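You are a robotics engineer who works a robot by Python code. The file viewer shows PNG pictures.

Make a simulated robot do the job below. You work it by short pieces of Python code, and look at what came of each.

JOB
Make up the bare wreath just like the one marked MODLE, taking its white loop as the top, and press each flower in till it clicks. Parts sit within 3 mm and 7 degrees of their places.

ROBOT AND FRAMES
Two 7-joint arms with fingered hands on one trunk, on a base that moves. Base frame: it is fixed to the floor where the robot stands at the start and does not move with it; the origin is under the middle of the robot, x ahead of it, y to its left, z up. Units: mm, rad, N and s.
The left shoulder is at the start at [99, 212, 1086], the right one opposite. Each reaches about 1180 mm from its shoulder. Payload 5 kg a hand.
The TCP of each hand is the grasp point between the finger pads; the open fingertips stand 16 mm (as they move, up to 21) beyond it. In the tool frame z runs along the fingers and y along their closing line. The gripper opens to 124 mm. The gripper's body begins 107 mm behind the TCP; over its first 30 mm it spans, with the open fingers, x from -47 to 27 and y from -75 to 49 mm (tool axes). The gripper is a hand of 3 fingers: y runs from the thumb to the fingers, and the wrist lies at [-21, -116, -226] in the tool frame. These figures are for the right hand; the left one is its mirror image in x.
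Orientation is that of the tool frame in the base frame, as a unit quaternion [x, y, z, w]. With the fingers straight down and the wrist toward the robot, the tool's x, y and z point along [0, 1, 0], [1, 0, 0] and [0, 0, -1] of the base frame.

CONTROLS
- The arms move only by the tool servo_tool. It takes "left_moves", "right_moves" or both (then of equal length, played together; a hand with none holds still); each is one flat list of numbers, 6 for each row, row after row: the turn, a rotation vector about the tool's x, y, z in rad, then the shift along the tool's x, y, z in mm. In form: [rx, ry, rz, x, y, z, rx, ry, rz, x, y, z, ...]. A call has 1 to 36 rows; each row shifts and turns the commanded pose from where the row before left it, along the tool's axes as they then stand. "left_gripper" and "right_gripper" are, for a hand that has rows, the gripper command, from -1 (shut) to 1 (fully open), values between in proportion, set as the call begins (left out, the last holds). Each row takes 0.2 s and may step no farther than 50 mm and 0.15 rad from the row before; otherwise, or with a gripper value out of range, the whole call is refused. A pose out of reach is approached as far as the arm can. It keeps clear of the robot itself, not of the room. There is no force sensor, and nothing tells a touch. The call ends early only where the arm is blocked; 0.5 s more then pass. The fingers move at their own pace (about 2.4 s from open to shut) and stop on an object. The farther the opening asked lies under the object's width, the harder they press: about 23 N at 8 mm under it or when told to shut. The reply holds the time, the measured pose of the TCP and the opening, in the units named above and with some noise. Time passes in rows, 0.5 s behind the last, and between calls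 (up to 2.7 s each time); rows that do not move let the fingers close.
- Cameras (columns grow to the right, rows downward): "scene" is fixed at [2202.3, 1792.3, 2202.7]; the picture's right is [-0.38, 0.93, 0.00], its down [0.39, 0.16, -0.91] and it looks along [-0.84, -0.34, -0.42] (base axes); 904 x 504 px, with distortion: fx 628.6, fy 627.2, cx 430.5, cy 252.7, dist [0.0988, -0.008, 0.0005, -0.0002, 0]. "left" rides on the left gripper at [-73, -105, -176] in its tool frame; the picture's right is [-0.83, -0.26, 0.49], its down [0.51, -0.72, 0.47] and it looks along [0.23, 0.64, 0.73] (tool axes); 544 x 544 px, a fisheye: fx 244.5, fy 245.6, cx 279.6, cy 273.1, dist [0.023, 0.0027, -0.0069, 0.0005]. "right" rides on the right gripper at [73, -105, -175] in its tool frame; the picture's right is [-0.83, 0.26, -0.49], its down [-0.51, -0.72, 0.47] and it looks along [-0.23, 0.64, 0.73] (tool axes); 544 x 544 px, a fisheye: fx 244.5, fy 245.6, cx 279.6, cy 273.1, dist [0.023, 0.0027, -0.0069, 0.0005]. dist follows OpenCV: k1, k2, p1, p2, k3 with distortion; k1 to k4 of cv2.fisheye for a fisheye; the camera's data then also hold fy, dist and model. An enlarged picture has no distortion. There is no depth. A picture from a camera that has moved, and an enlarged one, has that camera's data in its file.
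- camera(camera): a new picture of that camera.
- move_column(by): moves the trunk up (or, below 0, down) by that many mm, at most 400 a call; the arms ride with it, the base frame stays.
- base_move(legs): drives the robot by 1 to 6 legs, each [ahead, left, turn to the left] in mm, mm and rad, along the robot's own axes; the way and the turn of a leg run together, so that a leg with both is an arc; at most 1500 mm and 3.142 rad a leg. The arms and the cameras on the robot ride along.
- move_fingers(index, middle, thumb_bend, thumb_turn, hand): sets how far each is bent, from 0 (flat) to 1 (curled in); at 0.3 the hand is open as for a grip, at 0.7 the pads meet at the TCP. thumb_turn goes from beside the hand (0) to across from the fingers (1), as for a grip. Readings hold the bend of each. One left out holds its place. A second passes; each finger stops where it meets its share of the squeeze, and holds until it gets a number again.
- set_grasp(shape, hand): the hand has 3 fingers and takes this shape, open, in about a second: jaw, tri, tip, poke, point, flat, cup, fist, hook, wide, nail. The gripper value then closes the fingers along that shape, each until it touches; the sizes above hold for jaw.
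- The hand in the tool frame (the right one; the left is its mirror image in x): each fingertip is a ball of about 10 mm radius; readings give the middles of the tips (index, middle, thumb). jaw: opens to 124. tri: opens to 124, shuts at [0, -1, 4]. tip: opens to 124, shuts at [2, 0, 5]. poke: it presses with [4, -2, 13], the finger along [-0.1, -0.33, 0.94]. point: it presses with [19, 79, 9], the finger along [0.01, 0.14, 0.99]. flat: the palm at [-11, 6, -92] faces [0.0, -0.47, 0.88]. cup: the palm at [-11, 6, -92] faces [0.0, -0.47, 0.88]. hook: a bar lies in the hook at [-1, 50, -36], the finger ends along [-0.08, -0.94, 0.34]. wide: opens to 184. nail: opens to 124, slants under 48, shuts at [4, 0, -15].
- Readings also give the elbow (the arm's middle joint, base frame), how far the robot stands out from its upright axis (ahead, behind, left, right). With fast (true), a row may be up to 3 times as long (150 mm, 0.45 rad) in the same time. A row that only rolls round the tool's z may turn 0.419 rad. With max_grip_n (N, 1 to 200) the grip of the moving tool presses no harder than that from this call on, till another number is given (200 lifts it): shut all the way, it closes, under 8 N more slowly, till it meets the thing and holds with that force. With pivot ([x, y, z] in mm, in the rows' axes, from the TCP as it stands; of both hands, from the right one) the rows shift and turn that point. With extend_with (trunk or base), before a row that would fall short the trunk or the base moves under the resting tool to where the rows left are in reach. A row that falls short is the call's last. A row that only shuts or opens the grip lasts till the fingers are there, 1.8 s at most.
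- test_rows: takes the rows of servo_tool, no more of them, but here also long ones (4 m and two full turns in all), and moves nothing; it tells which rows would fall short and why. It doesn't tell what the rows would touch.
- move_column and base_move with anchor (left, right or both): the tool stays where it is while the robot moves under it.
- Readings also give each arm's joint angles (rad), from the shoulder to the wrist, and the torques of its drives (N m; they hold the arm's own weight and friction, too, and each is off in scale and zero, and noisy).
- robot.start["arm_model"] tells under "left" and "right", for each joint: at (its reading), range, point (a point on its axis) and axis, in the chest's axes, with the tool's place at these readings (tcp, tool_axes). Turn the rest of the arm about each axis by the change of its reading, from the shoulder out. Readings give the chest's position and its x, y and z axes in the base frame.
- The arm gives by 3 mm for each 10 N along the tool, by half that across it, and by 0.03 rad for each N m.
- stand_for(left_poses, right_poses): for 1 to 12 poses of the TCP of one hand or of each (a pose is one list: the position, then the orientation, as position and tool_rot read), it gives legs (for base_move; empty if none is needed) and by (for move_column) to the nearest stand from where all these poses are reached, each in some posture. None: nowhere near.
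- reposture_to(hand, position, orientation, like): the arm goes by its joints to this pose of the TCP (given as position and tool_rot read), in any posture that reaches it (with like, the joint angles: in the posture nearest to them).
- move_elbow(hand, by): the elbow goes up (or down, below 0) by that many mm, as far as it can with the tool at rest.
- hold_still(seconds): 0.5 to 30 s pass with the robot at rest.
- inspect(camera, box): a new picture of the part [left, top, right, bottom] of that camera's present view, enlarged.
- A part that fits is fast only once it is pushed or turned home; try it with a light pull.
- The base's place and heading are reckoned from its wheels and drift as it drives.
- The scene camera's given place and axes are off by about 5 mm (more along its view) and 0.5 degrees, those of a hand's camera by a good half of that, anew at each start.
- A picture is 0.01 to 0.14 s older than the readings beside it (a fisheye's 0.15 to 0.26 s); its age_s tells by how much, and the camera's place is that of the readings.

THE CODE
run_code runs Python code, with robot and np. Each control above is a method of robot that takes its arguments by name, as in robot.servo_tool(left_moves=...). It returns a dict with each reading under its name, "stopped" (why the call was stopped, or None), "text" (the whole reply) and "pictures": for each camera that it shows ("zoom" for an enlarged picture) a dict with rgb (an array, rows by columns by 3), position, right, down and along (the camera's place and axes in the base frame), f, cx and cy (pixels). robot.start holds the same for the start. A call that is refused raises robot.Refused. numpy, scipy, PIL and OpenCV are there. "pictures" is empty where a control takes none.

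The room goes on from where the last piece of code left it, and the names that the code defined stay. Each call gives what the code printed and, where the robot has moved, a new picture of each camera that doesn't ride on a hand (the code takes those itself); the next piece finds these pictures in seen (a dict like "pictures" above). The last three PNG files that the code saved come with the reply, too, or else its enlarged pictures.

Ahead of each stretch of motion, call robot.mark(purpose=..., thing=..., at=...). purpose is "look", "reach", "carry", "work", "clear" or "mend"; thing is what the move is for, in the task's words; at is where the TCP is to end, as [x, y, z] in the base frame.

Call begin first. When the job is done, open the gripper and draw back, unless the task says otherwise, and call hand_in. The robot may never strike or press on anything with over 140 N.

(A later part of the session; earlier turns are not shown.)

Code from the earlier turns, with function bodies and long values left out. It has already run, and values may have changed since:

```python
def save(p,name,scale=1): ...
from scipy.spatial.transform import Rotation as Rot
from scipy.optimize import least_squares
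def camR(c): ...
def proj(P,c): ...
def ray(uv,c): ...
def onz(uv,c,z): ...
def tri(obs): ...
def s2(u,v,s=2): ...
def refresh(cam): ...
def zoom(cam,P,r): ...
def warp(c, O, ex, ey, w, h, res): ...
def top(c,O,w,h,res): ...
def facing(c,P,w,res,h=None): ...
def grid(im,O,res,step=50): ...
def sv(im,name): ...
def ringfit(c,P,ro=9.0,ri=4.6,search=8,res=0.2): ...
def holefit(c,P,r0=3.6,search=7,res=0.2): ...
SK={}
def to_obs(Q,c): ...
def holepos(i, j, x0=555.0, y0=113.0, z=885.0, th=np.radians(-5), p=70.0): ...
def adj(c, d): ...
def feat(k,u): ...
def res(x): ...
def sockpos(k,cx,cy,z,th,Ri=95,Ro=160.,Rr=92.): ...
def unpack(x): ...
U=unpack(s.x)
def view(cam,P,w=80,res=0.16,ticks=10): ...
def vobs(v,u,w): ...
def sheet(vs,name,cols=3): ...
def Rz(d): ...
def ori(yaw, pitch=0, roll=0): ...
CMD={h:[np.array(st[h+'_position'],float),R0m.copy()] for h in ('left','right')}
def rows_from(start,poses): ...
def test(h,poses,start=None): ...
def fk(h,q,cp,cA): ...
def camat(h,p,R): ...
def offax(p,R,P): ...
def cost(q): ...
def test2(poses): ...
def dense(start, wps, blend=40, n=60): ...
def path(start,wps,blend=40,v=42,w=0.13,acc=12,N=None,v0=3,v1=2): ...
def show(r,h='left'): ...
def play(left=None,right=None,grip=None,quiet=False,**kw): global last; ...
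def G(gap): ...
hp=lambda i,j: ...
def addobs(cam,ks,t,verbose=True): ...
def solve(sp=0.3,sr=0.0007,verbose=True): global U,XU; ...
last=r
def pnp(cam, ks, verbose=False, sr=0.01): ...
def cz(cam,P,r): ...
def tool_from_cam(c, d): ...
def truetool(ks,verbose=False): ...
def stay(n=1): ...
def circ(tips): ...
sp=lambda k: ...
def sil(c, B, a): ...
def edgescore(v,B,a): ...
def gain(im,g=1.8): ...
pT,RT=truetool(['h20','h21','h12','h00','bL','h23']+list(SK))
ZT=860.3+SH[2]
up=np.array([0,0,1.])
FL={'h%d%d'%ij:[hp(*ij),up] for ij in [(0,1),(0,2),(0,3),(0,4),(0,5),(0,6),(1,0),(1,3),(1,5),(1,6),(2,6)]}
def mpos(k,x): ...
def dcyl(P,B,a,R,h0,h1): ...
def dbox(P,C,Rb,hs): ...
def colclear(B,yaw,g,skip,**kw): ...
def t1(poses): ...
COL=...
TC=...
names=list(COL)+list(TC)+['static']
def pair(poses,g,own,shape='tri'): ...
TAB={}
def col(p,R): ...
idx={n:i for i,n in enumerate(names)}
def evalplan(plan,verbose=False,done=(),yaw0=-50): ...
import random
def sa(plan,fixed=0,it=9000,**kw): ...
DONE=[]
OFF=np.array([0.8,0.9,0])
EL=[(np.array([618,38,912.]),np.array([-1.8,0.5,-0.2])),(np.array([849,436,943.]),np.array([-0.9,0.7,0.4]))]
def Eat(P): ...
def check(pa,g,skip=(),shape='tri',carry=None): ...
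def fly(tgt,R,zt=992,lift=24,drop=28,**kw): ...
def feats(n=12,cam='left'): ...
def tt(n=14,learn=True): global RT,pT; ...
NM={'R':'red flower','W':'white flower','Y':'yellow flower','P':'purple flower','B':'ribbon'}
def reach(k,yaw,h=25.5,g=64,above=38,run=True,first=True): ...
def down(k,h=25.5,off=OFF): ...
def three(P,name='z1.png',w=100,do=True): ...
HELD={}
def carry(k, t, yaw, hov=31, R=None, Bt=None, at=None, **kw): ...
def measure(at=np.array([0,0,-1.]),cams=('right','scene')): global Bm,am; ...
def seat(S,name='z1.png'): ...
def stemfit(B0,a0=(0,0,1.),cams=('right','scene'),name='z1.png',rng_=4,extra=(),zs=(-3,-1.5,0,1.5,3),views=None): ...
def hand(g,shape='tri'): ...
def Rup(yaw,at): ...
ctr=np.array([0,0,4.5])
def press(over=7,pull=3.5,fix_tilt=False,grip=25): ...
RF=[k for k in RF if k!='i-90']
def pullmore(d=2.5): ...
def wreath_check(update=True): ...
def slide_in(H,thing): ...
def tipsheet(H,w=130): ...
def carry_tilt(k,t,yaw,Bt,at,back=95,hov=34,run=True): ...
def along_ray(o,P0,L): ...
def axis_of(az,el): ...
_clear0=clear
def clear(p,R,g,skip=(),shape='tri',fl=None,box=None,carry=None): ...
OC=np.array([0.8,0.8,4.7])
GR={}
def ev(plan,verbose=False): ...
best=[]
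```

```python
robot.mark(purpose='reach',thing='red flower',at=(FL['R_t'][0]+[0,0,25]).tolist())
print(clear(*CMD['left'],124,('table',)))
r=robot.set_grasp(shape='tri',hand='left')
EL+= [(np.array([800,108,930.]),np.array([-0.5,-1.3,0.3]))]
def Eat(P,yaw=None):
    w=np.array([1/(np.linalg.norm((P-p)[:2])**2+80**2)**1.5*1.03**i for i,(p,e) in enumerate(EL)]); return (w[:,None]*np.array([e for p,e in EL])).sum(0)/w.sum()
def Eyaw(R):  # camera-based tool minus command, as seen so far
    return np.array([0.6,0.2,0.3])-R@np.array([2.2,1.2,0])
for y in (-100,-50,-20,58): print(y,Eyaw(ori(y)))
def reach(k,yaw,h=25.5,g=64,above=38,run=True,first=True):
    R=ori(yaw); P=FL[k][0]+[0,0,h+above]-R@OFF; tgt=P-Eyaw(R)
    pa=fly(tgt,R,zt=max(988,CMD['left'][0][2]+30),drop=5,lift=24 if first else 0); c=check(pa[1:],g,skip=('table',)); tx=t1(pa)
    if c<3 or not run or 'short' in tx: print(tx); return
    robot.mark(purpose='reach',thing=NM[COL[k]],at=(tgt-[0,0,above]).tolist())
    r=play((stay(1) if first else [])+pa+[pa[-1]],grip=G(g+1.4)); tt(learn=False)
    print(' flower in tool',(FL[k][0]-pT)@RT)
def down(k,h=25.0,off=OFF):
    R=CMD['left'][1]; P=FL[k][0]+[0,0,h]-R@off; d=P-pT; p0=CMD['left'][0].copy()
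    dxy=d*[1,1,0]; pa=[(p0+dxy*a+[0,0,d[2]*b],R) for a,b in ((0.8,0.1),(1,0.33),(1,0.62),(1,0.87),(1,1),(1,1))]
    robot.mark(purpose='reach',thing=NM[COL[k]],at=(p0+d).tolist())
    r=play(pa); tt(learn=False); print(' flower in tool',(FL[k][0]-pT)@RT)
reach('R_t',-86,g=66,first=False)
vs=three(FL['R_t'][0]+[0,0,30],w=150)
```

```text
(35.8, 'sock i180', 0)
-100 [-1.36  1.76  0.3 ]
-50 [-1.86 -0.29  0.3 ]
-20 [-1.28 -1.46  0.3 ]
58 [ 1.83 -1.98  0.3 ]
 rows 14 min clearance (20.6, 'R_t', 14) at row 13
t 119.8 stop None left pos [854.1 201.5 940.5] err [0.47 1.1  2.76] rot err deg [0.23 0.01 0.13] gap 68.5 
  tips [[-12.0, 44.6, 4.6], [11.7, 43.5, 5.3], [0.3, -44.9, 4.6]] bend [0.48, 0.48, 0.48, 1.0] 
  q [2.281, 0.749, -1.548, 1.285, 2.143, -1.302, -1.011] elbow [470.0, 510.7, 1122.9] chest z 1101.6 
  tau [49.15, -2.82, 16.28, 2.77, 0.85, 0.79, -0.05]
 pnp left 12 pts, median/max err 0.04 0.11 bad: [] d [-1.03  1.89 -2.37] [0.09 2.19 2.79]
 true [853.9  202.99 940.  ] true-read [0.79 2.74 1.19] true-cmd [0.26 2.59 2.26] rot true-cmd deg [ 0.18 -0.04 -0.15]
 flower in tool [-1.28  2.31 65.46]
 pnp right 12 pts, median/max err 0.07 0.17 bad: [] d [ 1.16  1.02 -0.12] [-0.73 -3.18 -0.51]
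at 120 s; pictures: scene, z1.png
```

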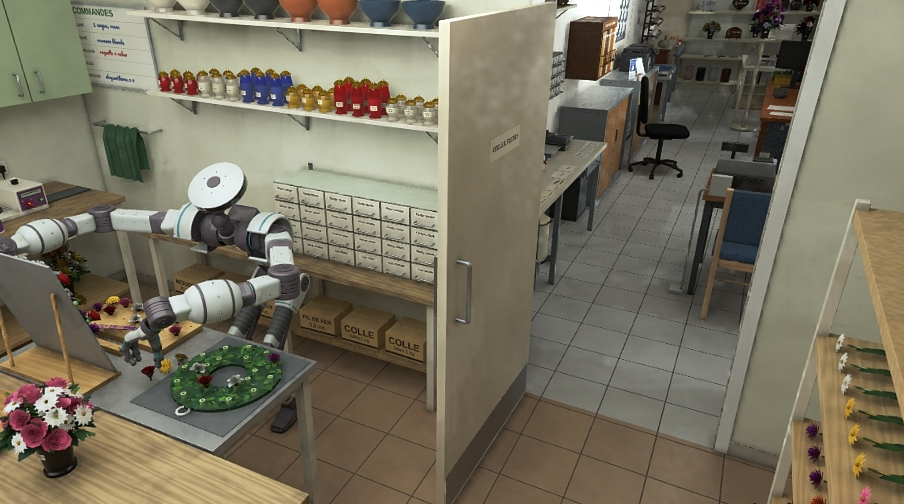

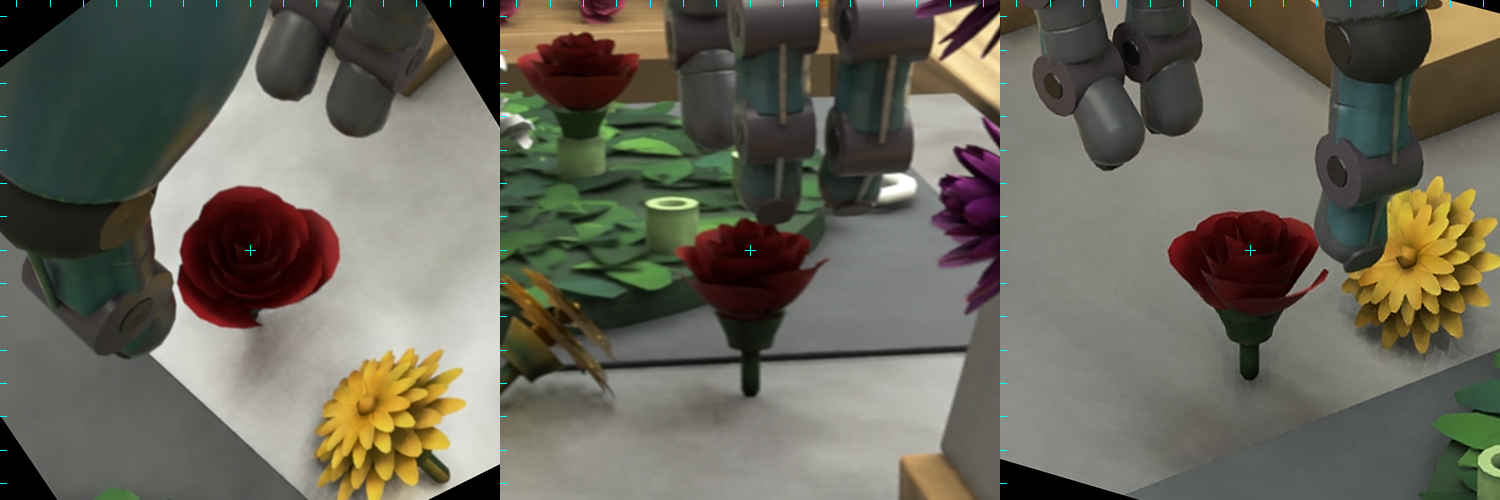

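```python
def grasp(k,tol=1.6,force=14):
    e=((FL[k][0]-pT)@RT-OFF)[:2]
    if np.linalg.norm(e)>tol: print('off centre',e); three(FL[k][0]+[0,0,15],w=110); return False
    r=play(stay(3),grip=-1,max_grip_n=force); tt(learn=False); three(FL[k][0]+[0,0,15],w=110); return True
down('R_t'); ok=grasp('R_t')
```

```text
t 121.2 stop None left pos [851.8 199.  898.9] err [ 0.11 -0.05  1.63] rot err deg [0.23 0.01 0.13] gap 68.5 
  tips [[-12.0, 44.6, 4.6], [11.7, 43.5, 5.3], [0.3, -44.9, 4.6]] bend [0.48, 0.48, 0.48, 1.0] 
  q [2.253, 0.761, -1.573, 1.311, 2.14, -1.25, -1.028] elbow [464.8, 515.9, 1108.5] chest z 1098.5 
  tau [49.3, -2.69, 17.35, 3.37, 0.71, 0.69, 0.18]
 pnp left 9 pts, median/max err 0.05 0.12 bad: [] d [-2.06  0.3  -4.51] [0.59 0.38 4.64]
 true [851.17 201.76 902.4 ] true-read [0.69 2.47 4.28] true-cmd [-0.52  2.71  5.13] rot true-cmd deg [ 0.16 -0.07 -0.14]
 flower in tool [ 1.54  1.15 27.86]
t 123.1 stop None left pos [851.8 198.9 899.4] err [ 0.11 -0.15  2.13] rot err deg [0.23 0.01 0.13] gap 43.0 
  tips [[-13.7, 29.0, 5.0], [13.0, 30.2, 4.1], [0.5, -34.9, 3.1]] bend [0.58, 0.57, 0.56, 1.0] 
  q [2.253, 0.761, -1.573, 1.311, 2.14, -1.25, -1.028] elbow [464.8, 515.9, 1108.5] chest z 1098.5 
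  tau [49.46, -3.28, 16.7, 2.89, 0.88, 0.64, 0.1]
 pnp left 9 pts, median/max err 0.03 0.11 bad: [] d [ 0.23  1.92 -2.16] [0.92 0.25 4.54]
 true [850.66 201.91 899.25] true-read [0.13 2.63 0.7 ] true-cmd [-1.03  2.86  1.98] rot true-cmd deg [ 0.14 -0.09 -0.15]
 pnp right 8 pts, median/max err 0.03 0.10 bad: [] d [ 1.5   1.13 -0.18] [-0.68 -3.22 -0.31]
at 123 s; pictures: scene, z1.png
```

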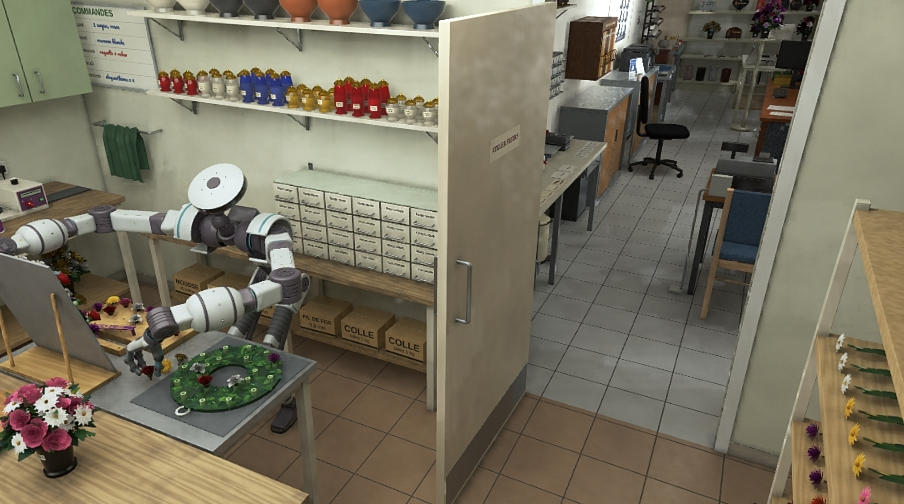

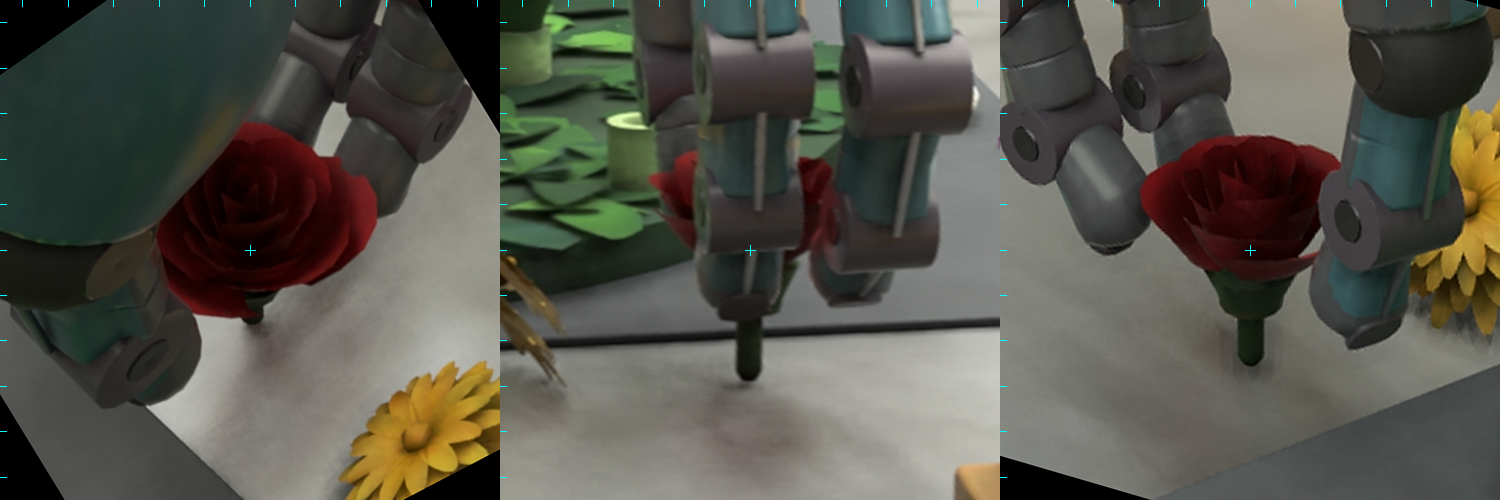

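```python
def tt(n=14,learn=False,settle=True):
    global pT,RT,last
    if settle: last=robot.hold_still(seconds=0.5)
    refresh('left'); pT,RT=truetool(feats(n)); return pT,RT
def carry(k,t,yaw,hov=31,R=None,Bt=None,at=None,cams=('right','scene'),**kw):
    R=ori(yaw) if R is None else R; Bt=np.array([0.7,0.7,25.0]) if Bt is None else np.array(Bt); at=np.array([0,0,-1.]) if at is None else at
    P=sp(t)+[0,0,hov]-R@Bt; tgt=P-Eyaw(R)-[0,0,0.7]; keep=FL.pop(k)
    pa=fly(tgt,R,zt=1000,lift=26,drop=8,**kw); c=check(pa[2:],44,skip=('table',),carry=(Bt,at)); tx=t1(pa)
    print(' at the socket',clear(sp(t)-R@Bt,R,58,('table',)))
    if c<3 or 'short' in tx: FL[k]=keep; print(tx); return
    HELD.update(k=k,t=t,Bt=Bt)
    robot.mark(purpose='carry',thing=NM[COL[k]],at=tgt.tolist())
    r=play(pa); tt(); measure(at,cams)
carry('R_t','o45',-84)
```

```text
rows 8 min clearance (13.2, 'sock o45', 27) at row 7
 at the socket (21.1, 'i60', 16)
t 125.5 stop None left pos [856.4 319.9 946.6] err [-1.3  -1.17  0.76] rot err deg [ 0.11  0.12 -0.16] gap 43.0 
  tips [[-13.7, 29.0, 5.0], [13.0, 30.2, 4.1], [0.5, -34.9, 3.1]] bend [0.58, 0.57, 0.56, 1.0] 
  q [2.288, 0.848, -1.541, 1.18, 2.173, -1.41, -1.15] elbow [438.5, 547.4, 1123.4] chest z 1100.8 
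  tau [47.86, -4.08, 16.76, 2.82, 0.58, 0.36, -0.04]
 pnp left 14 pts, median/max err 0.05 0.11 bad: [] d [-0.59  1.92 -2.2 ] [1.02 0.21 4.04]
 true [856.1  323.08 945.76] true-read [0.72 2.5  1.13] true-cmd [-1.6   2.01 -0.08] rot true-cmd deg [ 0.2   0.   -0.39]
 pnp right 11 pts, median/max err 0.07 0.26 bad: [] d [1.42 0.93 0.12] [-1.05 -3.39 -0.26]
 stem: base [857.94 322.37 923.03] tip [857.86 322.05 906.04] axis [0.01 0.02 1.  ] tilt deg [0.3  1.08] scores [2.62, 2.88]
 tip-socket [ 1.1   0.44 15.2 ] in tool [ 1.76  0.97 22.72]
at 126 s; pictures: scene, z1.png
```

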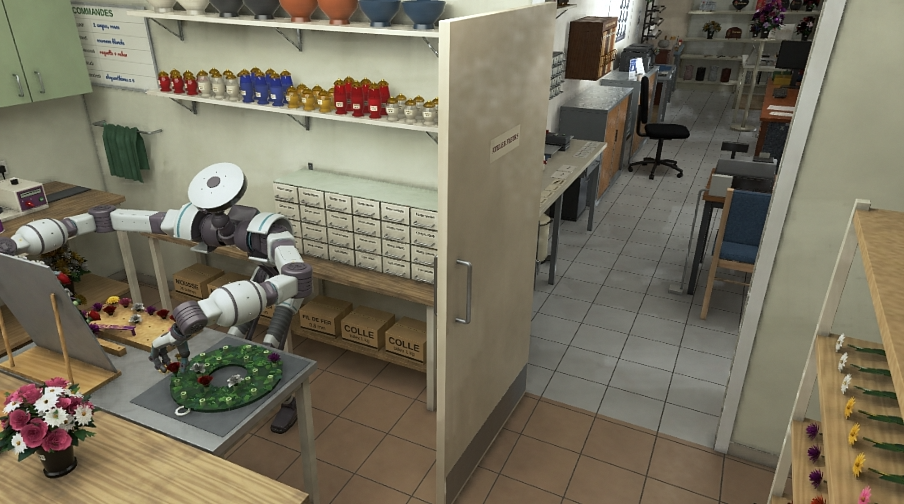

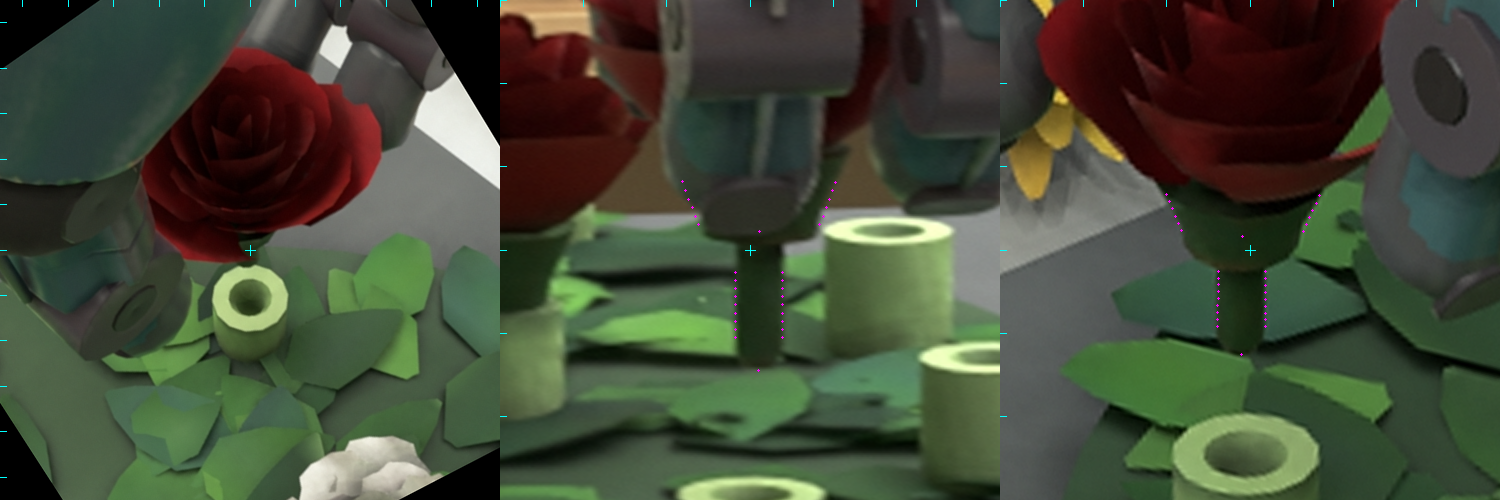

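```python
press(over=7,pull=4)
```

```text
t 128.7 stop None left pos [855.8 323.1 918.3] err [-0.77  2.56  0.66] rot err deg [ 0.45  0.14 -0.16] gap 41.5 
  tips [[-11.6, 28.0, 4.1], [12.5, 29.1, 3.5], [-1.6, -33.3, 2.4]] bend [0.58, 0.58, 0.57, 1.0] 
  q [2.274, 0.855, -1.564, 1.192, 2.173, -1.377, -1.166] elbow [440.3, 547.6, 1112.3] chest z 1098.5 
  tau [49.71, -4.72, 18.2, 3.5, 1.57, 1.13, 0.0]
 pnp left 12 pts, median/max err 0.63 1.70 bad: ['o75', 'o15', 'o105', 'o-15', 'o135', 'h20', 'h12'] d [1.61 5.78 1.04] [ 7.09 -0.8  -2.19]
 true [855.62 324.96 914.33] true-read [ 0.94  2.79 -3.76] true-cmd [-0.95  4.42 -3.31] rot true-cmd deg [ 0.09  0.24 -0.26]
 hand above its seated height 0.77 dtau [ 1.1  -0.7   2.97  0.19  0.85  0.58 -0.02]
 pnp right 5 pts, median/max err 0.01 0.03 bad: [] d [ 1.38  1.14 -0.54] [-0.46 -2.78 -0.35]
at 129 s; pictures: scene, z1.png
```

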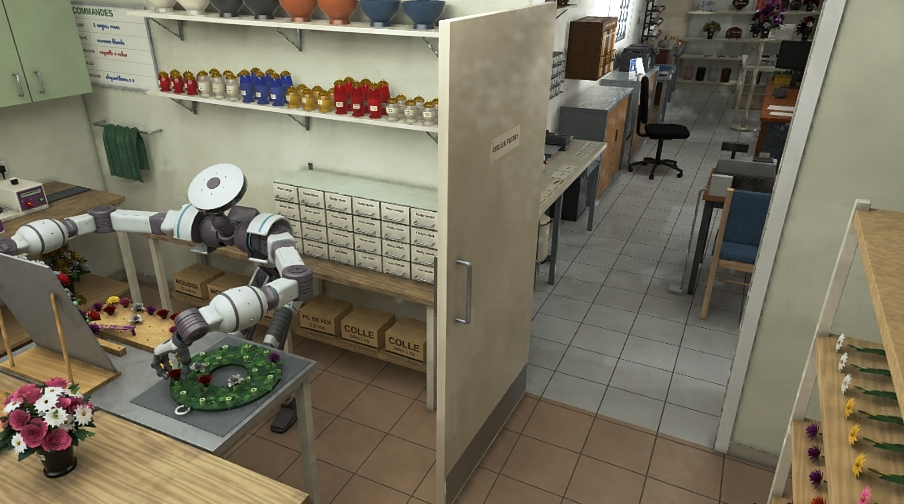

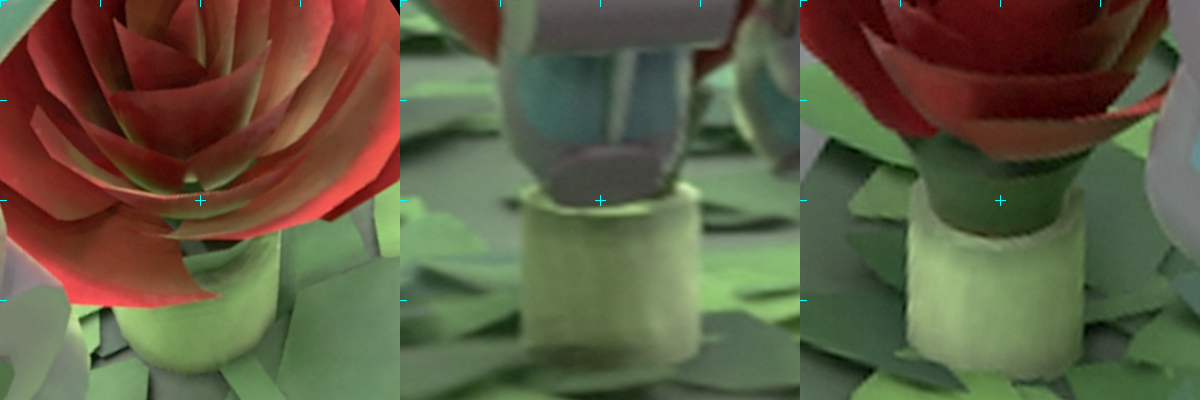

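```python
def relax(d):
    p0=CMD['left'][0].copy(); robot.mark(purpose='work',thing=NM[COL[HELD['k']]],at=(p0-[0,0,d]).tolist()); play([(p0-[0,0,d],CMD['left'][1])],quiet=True)
relax(4.5)
def reach_axis(k,R,H,back=55,g=61,zt=992):
    pre=H-R@OC-R[:,2]*back; pre=pre-Eyaw(R); p0,R1=CMD['left']
    via=pre-R[:,2]*max((zt-pre[2])/-R[2,2],25)
    pa=path(CMD['left'],[([p0[0],p0[1],zt],R1),(via,R),(pre,R)],blend=[(zt-p0[2]-24,60),(60,np.linalg.norm(via-pre)-8)])
    cl=[clear(p+Eyaw(Q),Q,g,('table',))[:2] for p,Q in pa]; print(cl); tx=t1(pa); print(tx)
    if min(cl[1:])[0]<5 or 'short' in tx: return False
    robot.mark(purpose='mend' if k in('YA','YB') else 'reach',thing=NM[COL[k]],at=(pre+R[:,2]*back).tolist())
    play(stay(1)+pa,grip=G(g+1.4)); wreath_check(); tt(); print('target in tool',(H-pT)@RT-OC); return True
B,a=FL['YB']; HB=B+21*a
reach_axis('YB',GR['YB'],HB)
vs=three(HB,w=150)
```

```text
[(5.3, 'o45'), (10.2, 'o45'), (33.1, 'o45'), (48.2, 'o45'), (54.0, 'o45'), (55.9, 'o45'), (54.5, 'o45'), (52.8, 'o45'), (45.5, 'o45'), (40.5, 'o45'), (35.2, 'o45'), (33.1, 'YB')]
every row is in reach
t 133.7 stop None left pos [831.2 216.  933.7] err [-1.03 -0.39  0.71] rot err deg [ 0.34  0.06 -0.01] gap 61.2 
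  tips [[-12.5, 40.7, 5.4], [12.2, 40.9, 5.5], [0.4, -41.6, 3.6]] bend [0.5, 0.5, 0.51, 1.0] 
  q [2.234, 0.59, -1.573, 0.902, 2.358, -1.693, -0.768] elbow [517.1, 451.7, 1102.8] chest z 1100.0 
  tau [54.72, -2.0, 13.27, 2.91, 1.13, 0.11, 0.08]
 wreath shift [ 0.67 -0.41] deg 0.081 12 res 0.11
 pnp left 12 pts, median/max err 0.04 0.09 bad: [] d [-1.44  1.41 -2.98] [0.7  2.45 2.07]
 true [831.15 218.92 934.54] true-read [1.23 2.76 1.48] true-cmd [-1.08  2.53  1.56] rot true-cmd deg [ 0.15 -0.08 -0.19]
target in tool [-0.77  1.73 55.27]
 pnp right 10 pts, median/max err 0.05 0.12 bad: [] d [ 1.59  0.94 -0.26] [-0.89 -3.2  -0.09]
at 134 s; pictures: scene, z1.png
```

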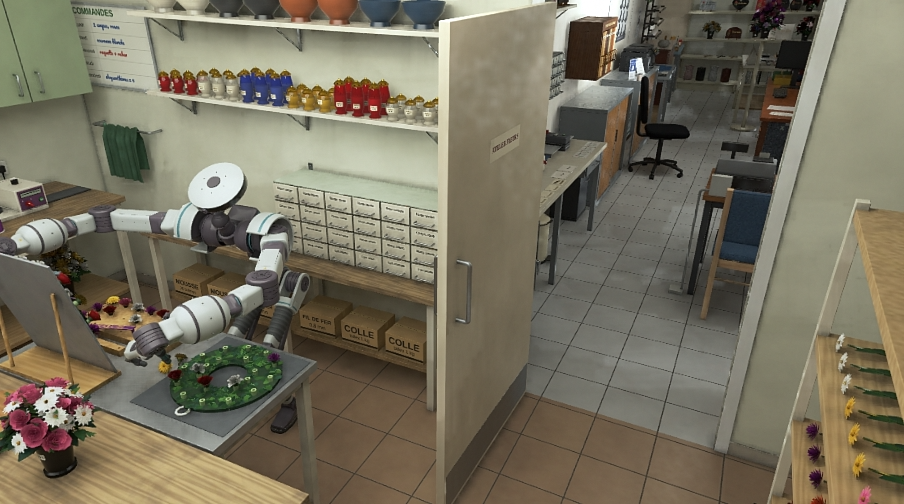

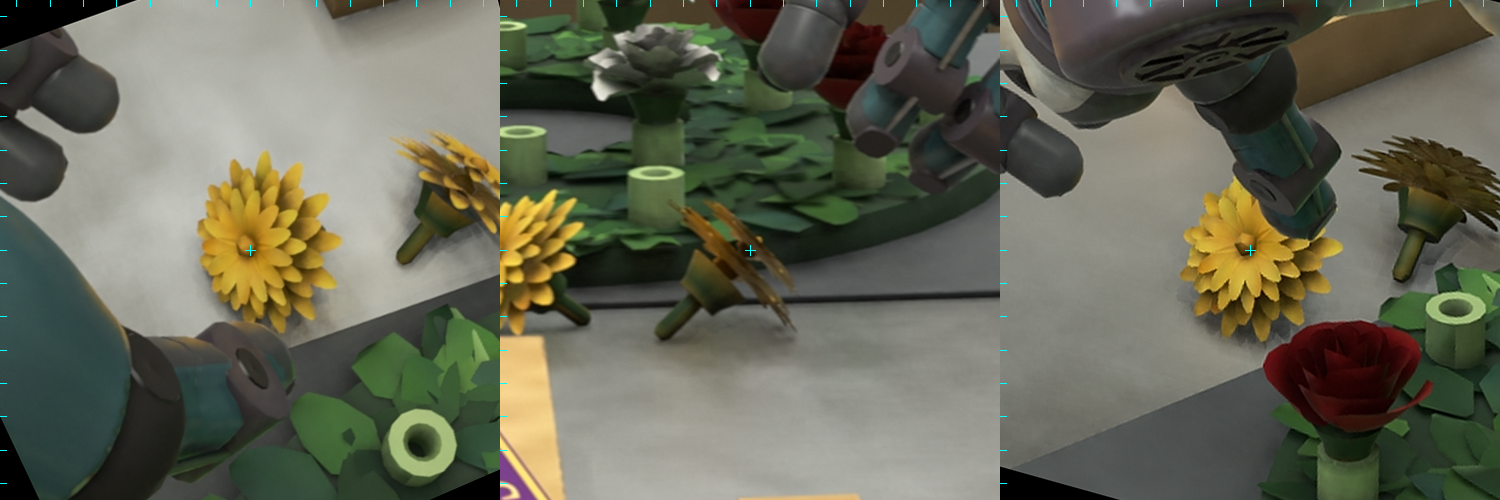

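```python
def slide_in(H,thing,off=OC,purpose='reach'):
    d=H-(pT+RT@off); p0=CMD['left'][0].copy(); R=CMD['left'][1]; z=R[:,2]; lat=d-z*(d@z)
    pa=[(p0+lat*a_+z*(d@z)*b_,R) for a_,b_ in ((0.7,0.07),(1,0.22),(1,0.43),(1,0.65),(1,0.83),(1,0.95),(1,1))]
    robot.mark(purpose=purpose,thing=thing,at=(p0+d).tolist())
    r=play(pa); tt(); e=(H-pT)@RT-off; print('target - grasp point, in tool',e); return e
e=slide_in(HB,'yellow flower',purpose='mend')
if np.abs(e[:2]).max()<2.2 and abs(e[2])<3:
    r=play(stay(2),grip=-1,max_grip_n=14); tt()
vs=three(HB,w=130)
```

```text
t 135.9 stop None left pos [801.4 210.5 889. ] err [-0.61 -0.97  2.07] rot err deg [0.24 0.05 0.02] gap 61.2 
  tips [[-12.5, 40.7, 5.4], [12.2, 40.9, 5.5], [0.4, -41.6, 3.6]] bend [0.5, 0.5, 0.51, 1.0] 
  q [2.183, 0.667, -1.58, 1.065, 2.347, -1.592, -0.744] elbow [494.4, 481.5, 1084.0] chest z 1102.8 
  tau [52.35, -2.31, 15.13, 2.58, 1.05, 0.24, -0.07]
 pnp left 11 pts, median/max err 0.04 0.08 bad: [] d [-0.12  2.74 -2.87] [-0.42  0.45  4.37]
 true [801.68 213.22 889.51] true-read [0.44 3.98 0.5 ] true-cmd [-0.33  1.75  2.58] rot true-cmd deg [ 0.14 -0.09 -0.18]
target - grasp point, in tool [ 0.11 -0.85  1.22]
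t 138.2 stop None left pos [801.4 210.5 889.2] err [-0.61 -0.97  2.27] rot err deg [0.24 0.05 0.02] gap 34.0 
  tips [[-12.2, 29.5, 5.9], [12.1, 15.2, 4.7], [-0.7, -34.4, 4.2]] bend [0.57, 0.65, 0.57, 1.0] 
  q [2.182, 0.667, -1.58, 1.065, 2.347, -1.592, -0.745] elbow [494.4, 481.5, 1084.0] chest z 1102.9 
  tau [51.46, -0.63, 14.68, 2.79, 1.04, 0.11, 0.04]
 pnp left 11 pts, median/max err 0.04 0.09 bad: [] d [-0.21  2.8  -2.79] [-0.44  0.55  4.36]
 true [801.71 213.25 889.4 ] true-read [0.5  3.99 0.4 ] true-cmd [-0.3   1.78  2.47] rot true-cmd deg [ 0.15 -0.08 -0.19]
 pnp right 9 pts, median/max err 0.04 0.12 bad: [] d [ 1.47  1.07 -0.33] [-0.72 -3.16 -0.15]
at 139 s; pictures: scene, z1.png
```

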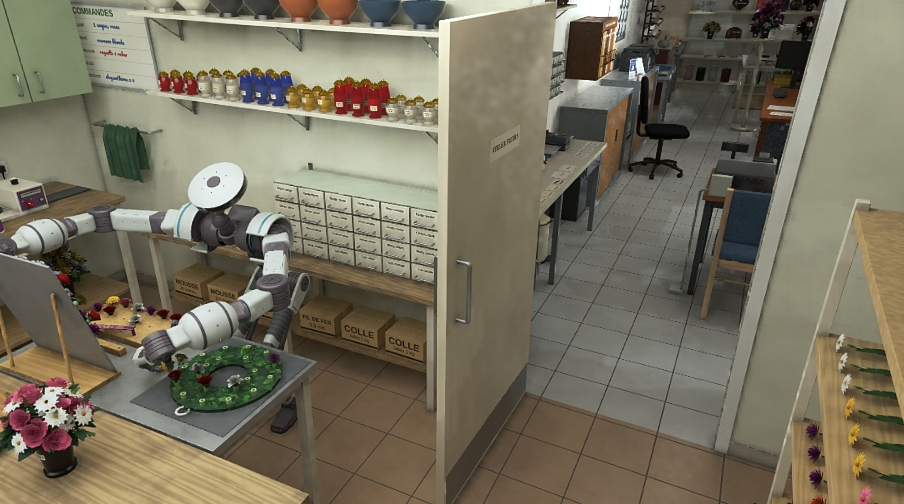

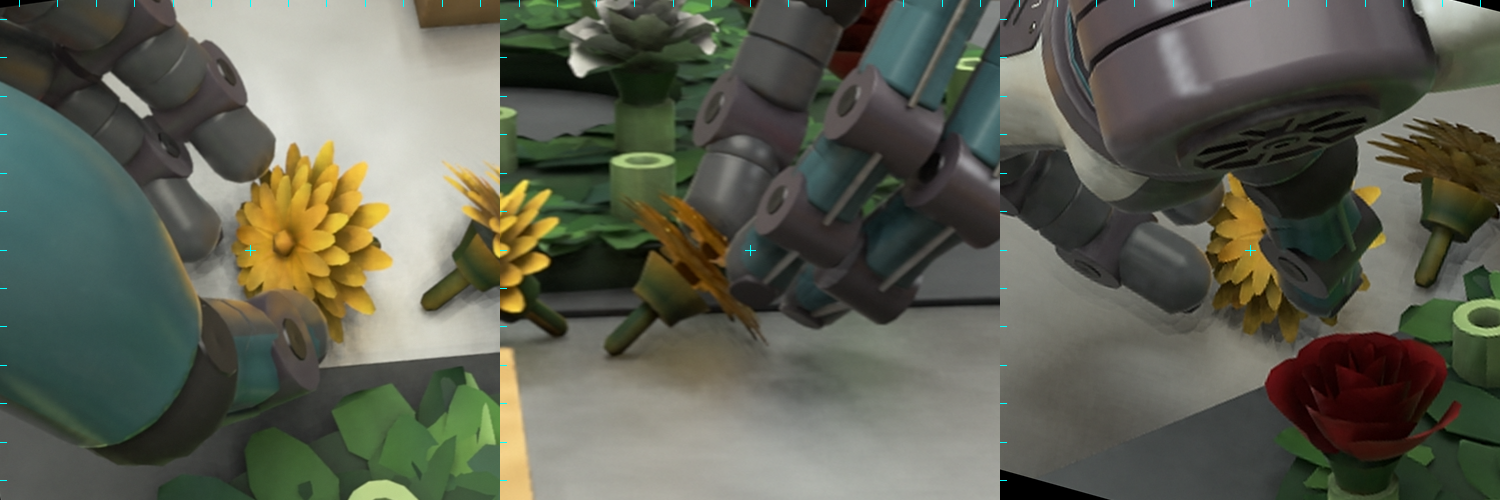

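```python
bt,e=tri([vobs(vs[0],285,243),vobs(vs[2],256,240)]); print('button',bt,e)
tp=onz(*vobs(vs[1],114,346),ZT+2.6); print('tip',tp)
for q in along_ray(vobs(vs[0],285,243),tp,38.7): print(q,(q-tp)/38.7)
bt=along_ray(vobs(vs[0],285,243),tp,38.7)[0]; a1=(bt-tp)/38.7; B1=tp+14.8*a1
B1,a1=stemfit(B1,a1,cams=('right',),rng_=1,zs=(0,),name='z2.png') if False else (B1,a1)
for t in last['left_fingertips']:
    P=pT+RT@(np.array(t)+[1.5,1.0,0]); h=(P-B1)@a1; print('h',h.round(1),'r',np.linalg.norm(P-B1-h*a1).round(1))
vs=tipsheet(HB,w=110)
```

```text
button [790.56 209.22 880.65] [2.3, 2.3]
tip [762.73 209.18 861.14]
[790.25 214.69 887.78] [0.71 0.14 0.69]
[783.2  189.39 834.94] [ 0.53 -0.51 -0.68]
h 26.1 r 29.6
h 32.9 r 26.1
h 30.3 r 20.2
 pnp right 9 pts, median/max err 0.04 0.12 bad: [] d [ 1.48  1.05 -0.33] [-0.74 -3.17 -0.16]
at 139 s; pictures: z1.png
```

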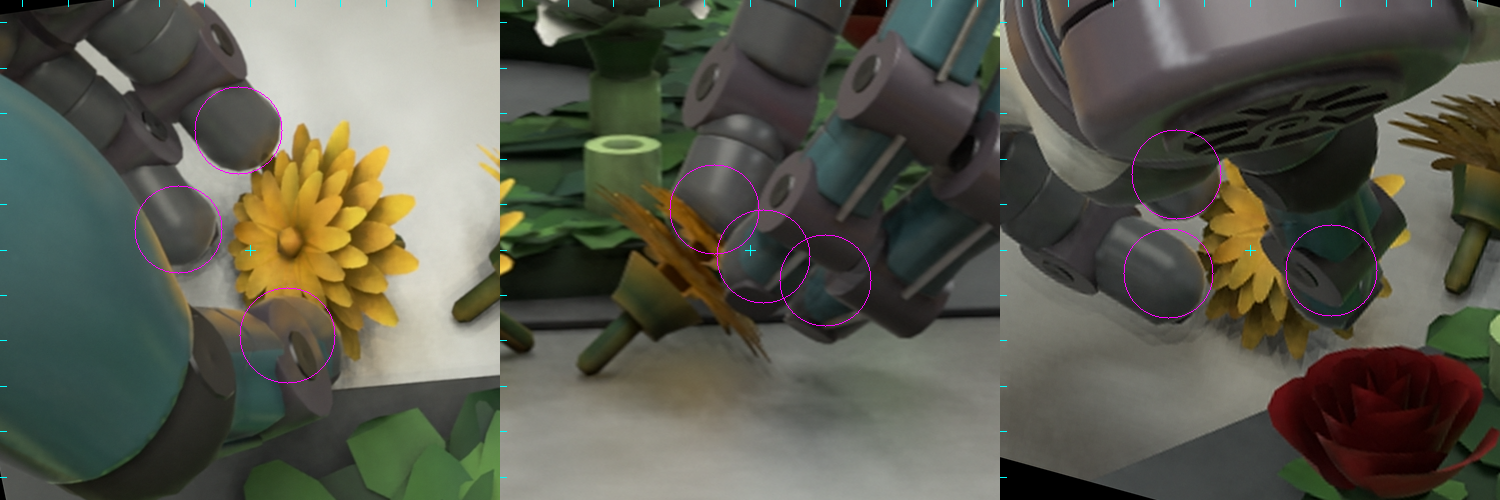

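```python
B0_,a0_=FL['YB']
for t in [[-12.2, 30.5, 5.5], [12.1, 30.5, 5.2], [0, -34, 3.8]]:
    P=pT+RT@(np.array(t)+[1.5,1.0,0]); h=(P-B0_)@a0_; print('before closing: h',h.round(1),'r',np.linalg.norm(P-B0_-h*a0_).round(1))
VV=[view(c,[782,212,880],80,0.12) for c in('left','right')]; sheet(VV,'z1.png',2)
VY=[view(c,FL['YA'][0]+8*FL['YA'][1],70,0.14) for c in('left','right','scene')]; sheet(VY,'z2.png',3)
```

```text
before closing: h 17.7 r 33.4
before closing: h 25.4 r 33.8
before closing: h 23.3 r 33.0
at 139 s; pictures: z1.png, z2.png
```

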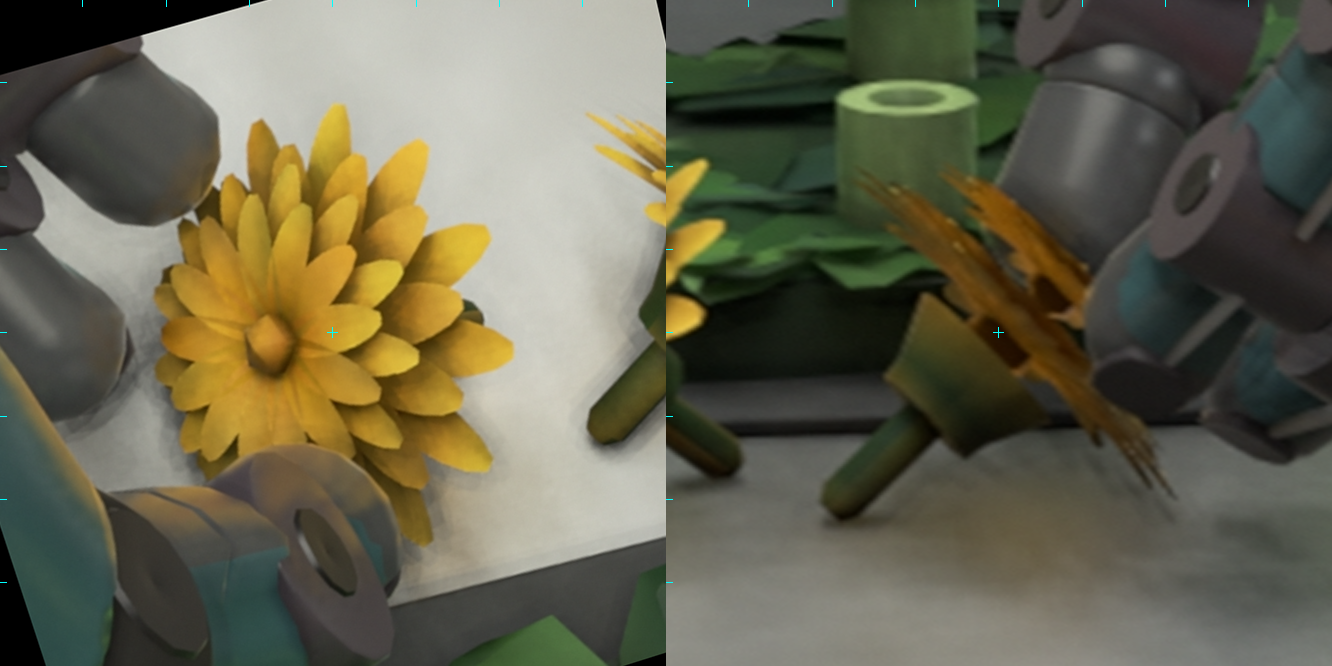

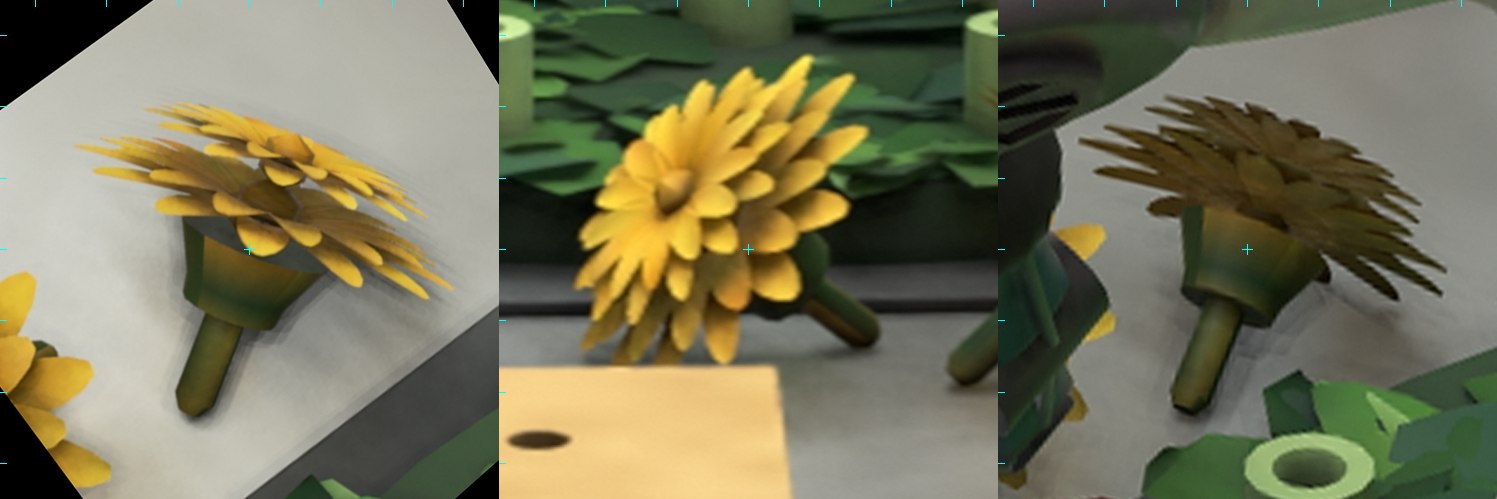

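```python
print(last['left_fingertips'],last['left_finger_gap'],last['time_s'])
def f(x):
    B=x[:3]; a=axis_of(x[3],x[4]); r=[]
    for v,uv,h in ((VV[1],(177,496),-14.5),(VV[1],(259,417),0),(VV[0],(270,345),24),(VV[0],(464,318),-14.5),(VV[1],(315,357),10)):
        o=vobs(v,*uv); d=ray(*o); P=B+h*a-o[1]['position']; r+=list(P-d*(P@d))
    return np.array(r)
s=least_squares(f,[774,211,870.7,9,39.5]); print(s.x,np.abs(s.fun).max()); B1=s.x[:3]; a1=axis_of(*s.x[3:])
for t in last['left_fingertips']:
    P=pT+RT@(np.array(t)+[1.5,1.0,0]); h=(P-B1)@a1; print('h',h.round(1),'r',np.linalg.norm(P-B1-h*a1).round(1))
def f(x):
    B=x[:3]; a=axis_of(x[3],x[4]); r=[]
    for v,uv,h in ((VY[0],(196,399),-14.5),(VY[0],(228,308),0),(VY[0],(291,150),24),(VY[1],(364,331),-14.5),(VY[1],(174,189),24),(VY[2],(193,396),-14.5),(VY[2],(227,300),0)):
        o=vobs(v,*uv); d=ray(*o); P=B+h*a-o[1]['position']; r+=list(P-d*(P@d))
    return np.array(r)
s2_=least_squares(f,[739,223,870.7,-160,39.5]); print('YA',s2_.x,np.abs(s2_.fun).max())
```

```text
[[-12.0, 24.7, 3.5], [11.3, 12.7, 2.6], [-1.5, -23.8, 3.7]] 27.9 138.7
[772.66 209.71 870.89  13.92  40.12] 0.4437627466422782
h 25.9 r 29.2
h 34.5 r 24.7
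h 32.2 r 20.1
YA [ 739.85  223.77  870.75 -160.69   39.44] 0.44866544936007813
at 139 s; pictures: none, as the robot has not moved
```

```python
robot.mark(purpose='mend',thing='yellow flower',at=CMD['left'][0].tolist())
r=play(stay(1),grip=G(60)); tt(); pnp('right',[k for k in RF if k not in FL])
VV=[view(c,[780,212,880],80,0.16) for c in('left','right','scene')]; sheet(VV,'z1.png',3)
```

```text
t 139.7 stop None left pos [801.4 210.6 889.1] err [-0.61 -0.87  2.17] rot err deg [0.24 0.05 0.02] gap 58.9 
  tips [[-11.9, 38.5, 4.6], [11.9, 40.2, 5.3], [0.6, -41.4, 4.3]] bend [0.51, 0.51, 0.52, 1.0] 
  q [2.182, 0.667, -1.58, 1.065, 2.347, -1.592, -0.745] elbow [494.4, 481.5, 1084.0] chest z 1102.9 
  tau [51.17, -2.42, 13.91, 2.7, 1.12, -0.12, -0.07]
 pnp left 11 pts, median/max err 0.04 0.07 bad: [] d [-0.2   2.76 -2.79] [-0.42  0.54  4.31]
 true [801.71 213.21 889.43] true-read [0.49 3.95 0.42] true-cmd [-0.3   1.74  2.5 ] rot true-cmd deg [ 0.15 -0.08 -0.18]
 pnp right 10 pts, median/max err 0.05 0.12 bad: [] d [ 1.65  1.23 -0.53] [-0.78 -3.09 -0.03]
at 140 s; pictures: scene, z1.png
```

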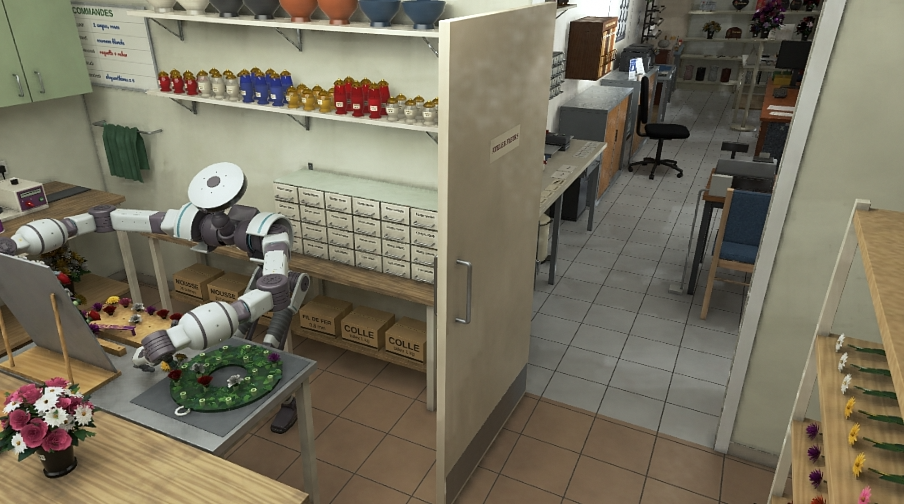

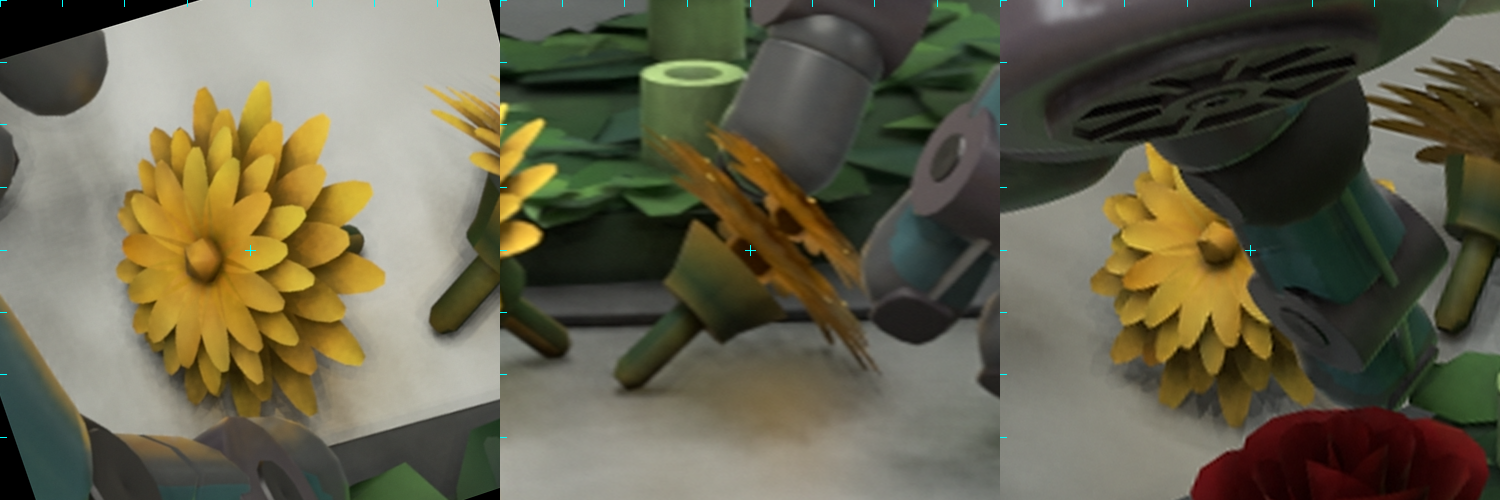

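```python
def posefit(obs,x0):
    def f(x):
        B=x[:3]; a=axis_of(x[3],x[4]); r=[]
        for v,uv,h in obs:
            o=vobs(v,*uv); d=ray(*o); P=B+h*a-o[1]['position']; r+=list(P-d*(P@d))
        return np.array(r)
    s=least_squares(f,x0); print('pose',s.x,'res',np.abs(s.fun).max().round(2)); return s.x[:3],axis_of(*s.x[3:]),s.x
B1,a1,xx=posefit([(VV[1],(132,372),-14.5),(VV[1],(195,312),0),(VV[0],(204,260),24),(VV[0],(349,240),-14.5),(VV[2],(217,242),24)],[773,210,870.7,12,39.5])
FL['YB']=[B1,a1]; FL['YA']=[s2_.x[:3],axis_of(*s2_.x[3:])]
TIPS=np.array([[-12.5,30.3,5.2],[12.5,30.3,5.2],[0,-33.7,3.6]])+[1.4,1.0,0]
def plan_rim(k,yaw,sg,h=13.2,g=57,ths=(42,45,48,50.5)):
    B,a=FL[k]; out=[]
    for th in ths:
        for sig in (-9,-6,-3,0,3,6,9):
            R=Rot.from_rotvec(a*np.radians(sig)).as_matrix()@ori(yaw,0,sg*th); p=B+h*a-R@OC
            hs=(p+TIPS@R.T-B)@a; c=min(clear(p+R@[1.4,1,0]-R[:,2]*s,R,g,(k,)) for s in (0,10,25))
            out.append((c,th,sig,hs.round(1),R))
    out.sort(key=lambda o:-o[0][0]); return out
out=plan_rim('YB',xx[3]-90,-1)
for o in out[:10]:
    p=B1+13.2*a1-o[4]@OC; print(o[:4],t1([(p,o[4])])[:100])
```

```text
pose [770.75 210.1  870.83  12.71  39.87] res 0.39
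((-0.7, 'foam', 14), 42, 3, array([11. , 14.6, 14.4])) every row is in reach
((-1.0, 'table', 7), 45, 3, array([11.6, 13.9, 14.3])) every row is in reach
((-1.4, 'table', 7), 48, 3, array([12.3, 13.2, 14.3])) every row is in reach
((-1.8, 'table', 7), 50.5, 3, array([12.8, 12.6, 14.3])) every row is in reach
((-1.9, 'foam', 14), 42, 0, array([11. , 14.6, 14.4])) every row is in reach
((-2.0, 'table', 7), 42, 6, array([11. , 14.6, 14.4])) every row is in reach
((-2.0, 'foam', 14), 45, 0, array([11.6, 13.9, 14.3])) every row is in reach
((-2.0, 'foam', 14), 48, 0, array([12.3, 13.2, 14.3])) every row is in reach
((-2.0, 'foam', 14), 50.5, 0, array([12.8, 12.6, 14.3])) every row is in reach
((-2.5, 'table', 7), 45, 6, array([11.6, 13.9, 14.3])) every row is in reach
at 140 s; pictures: scene
```

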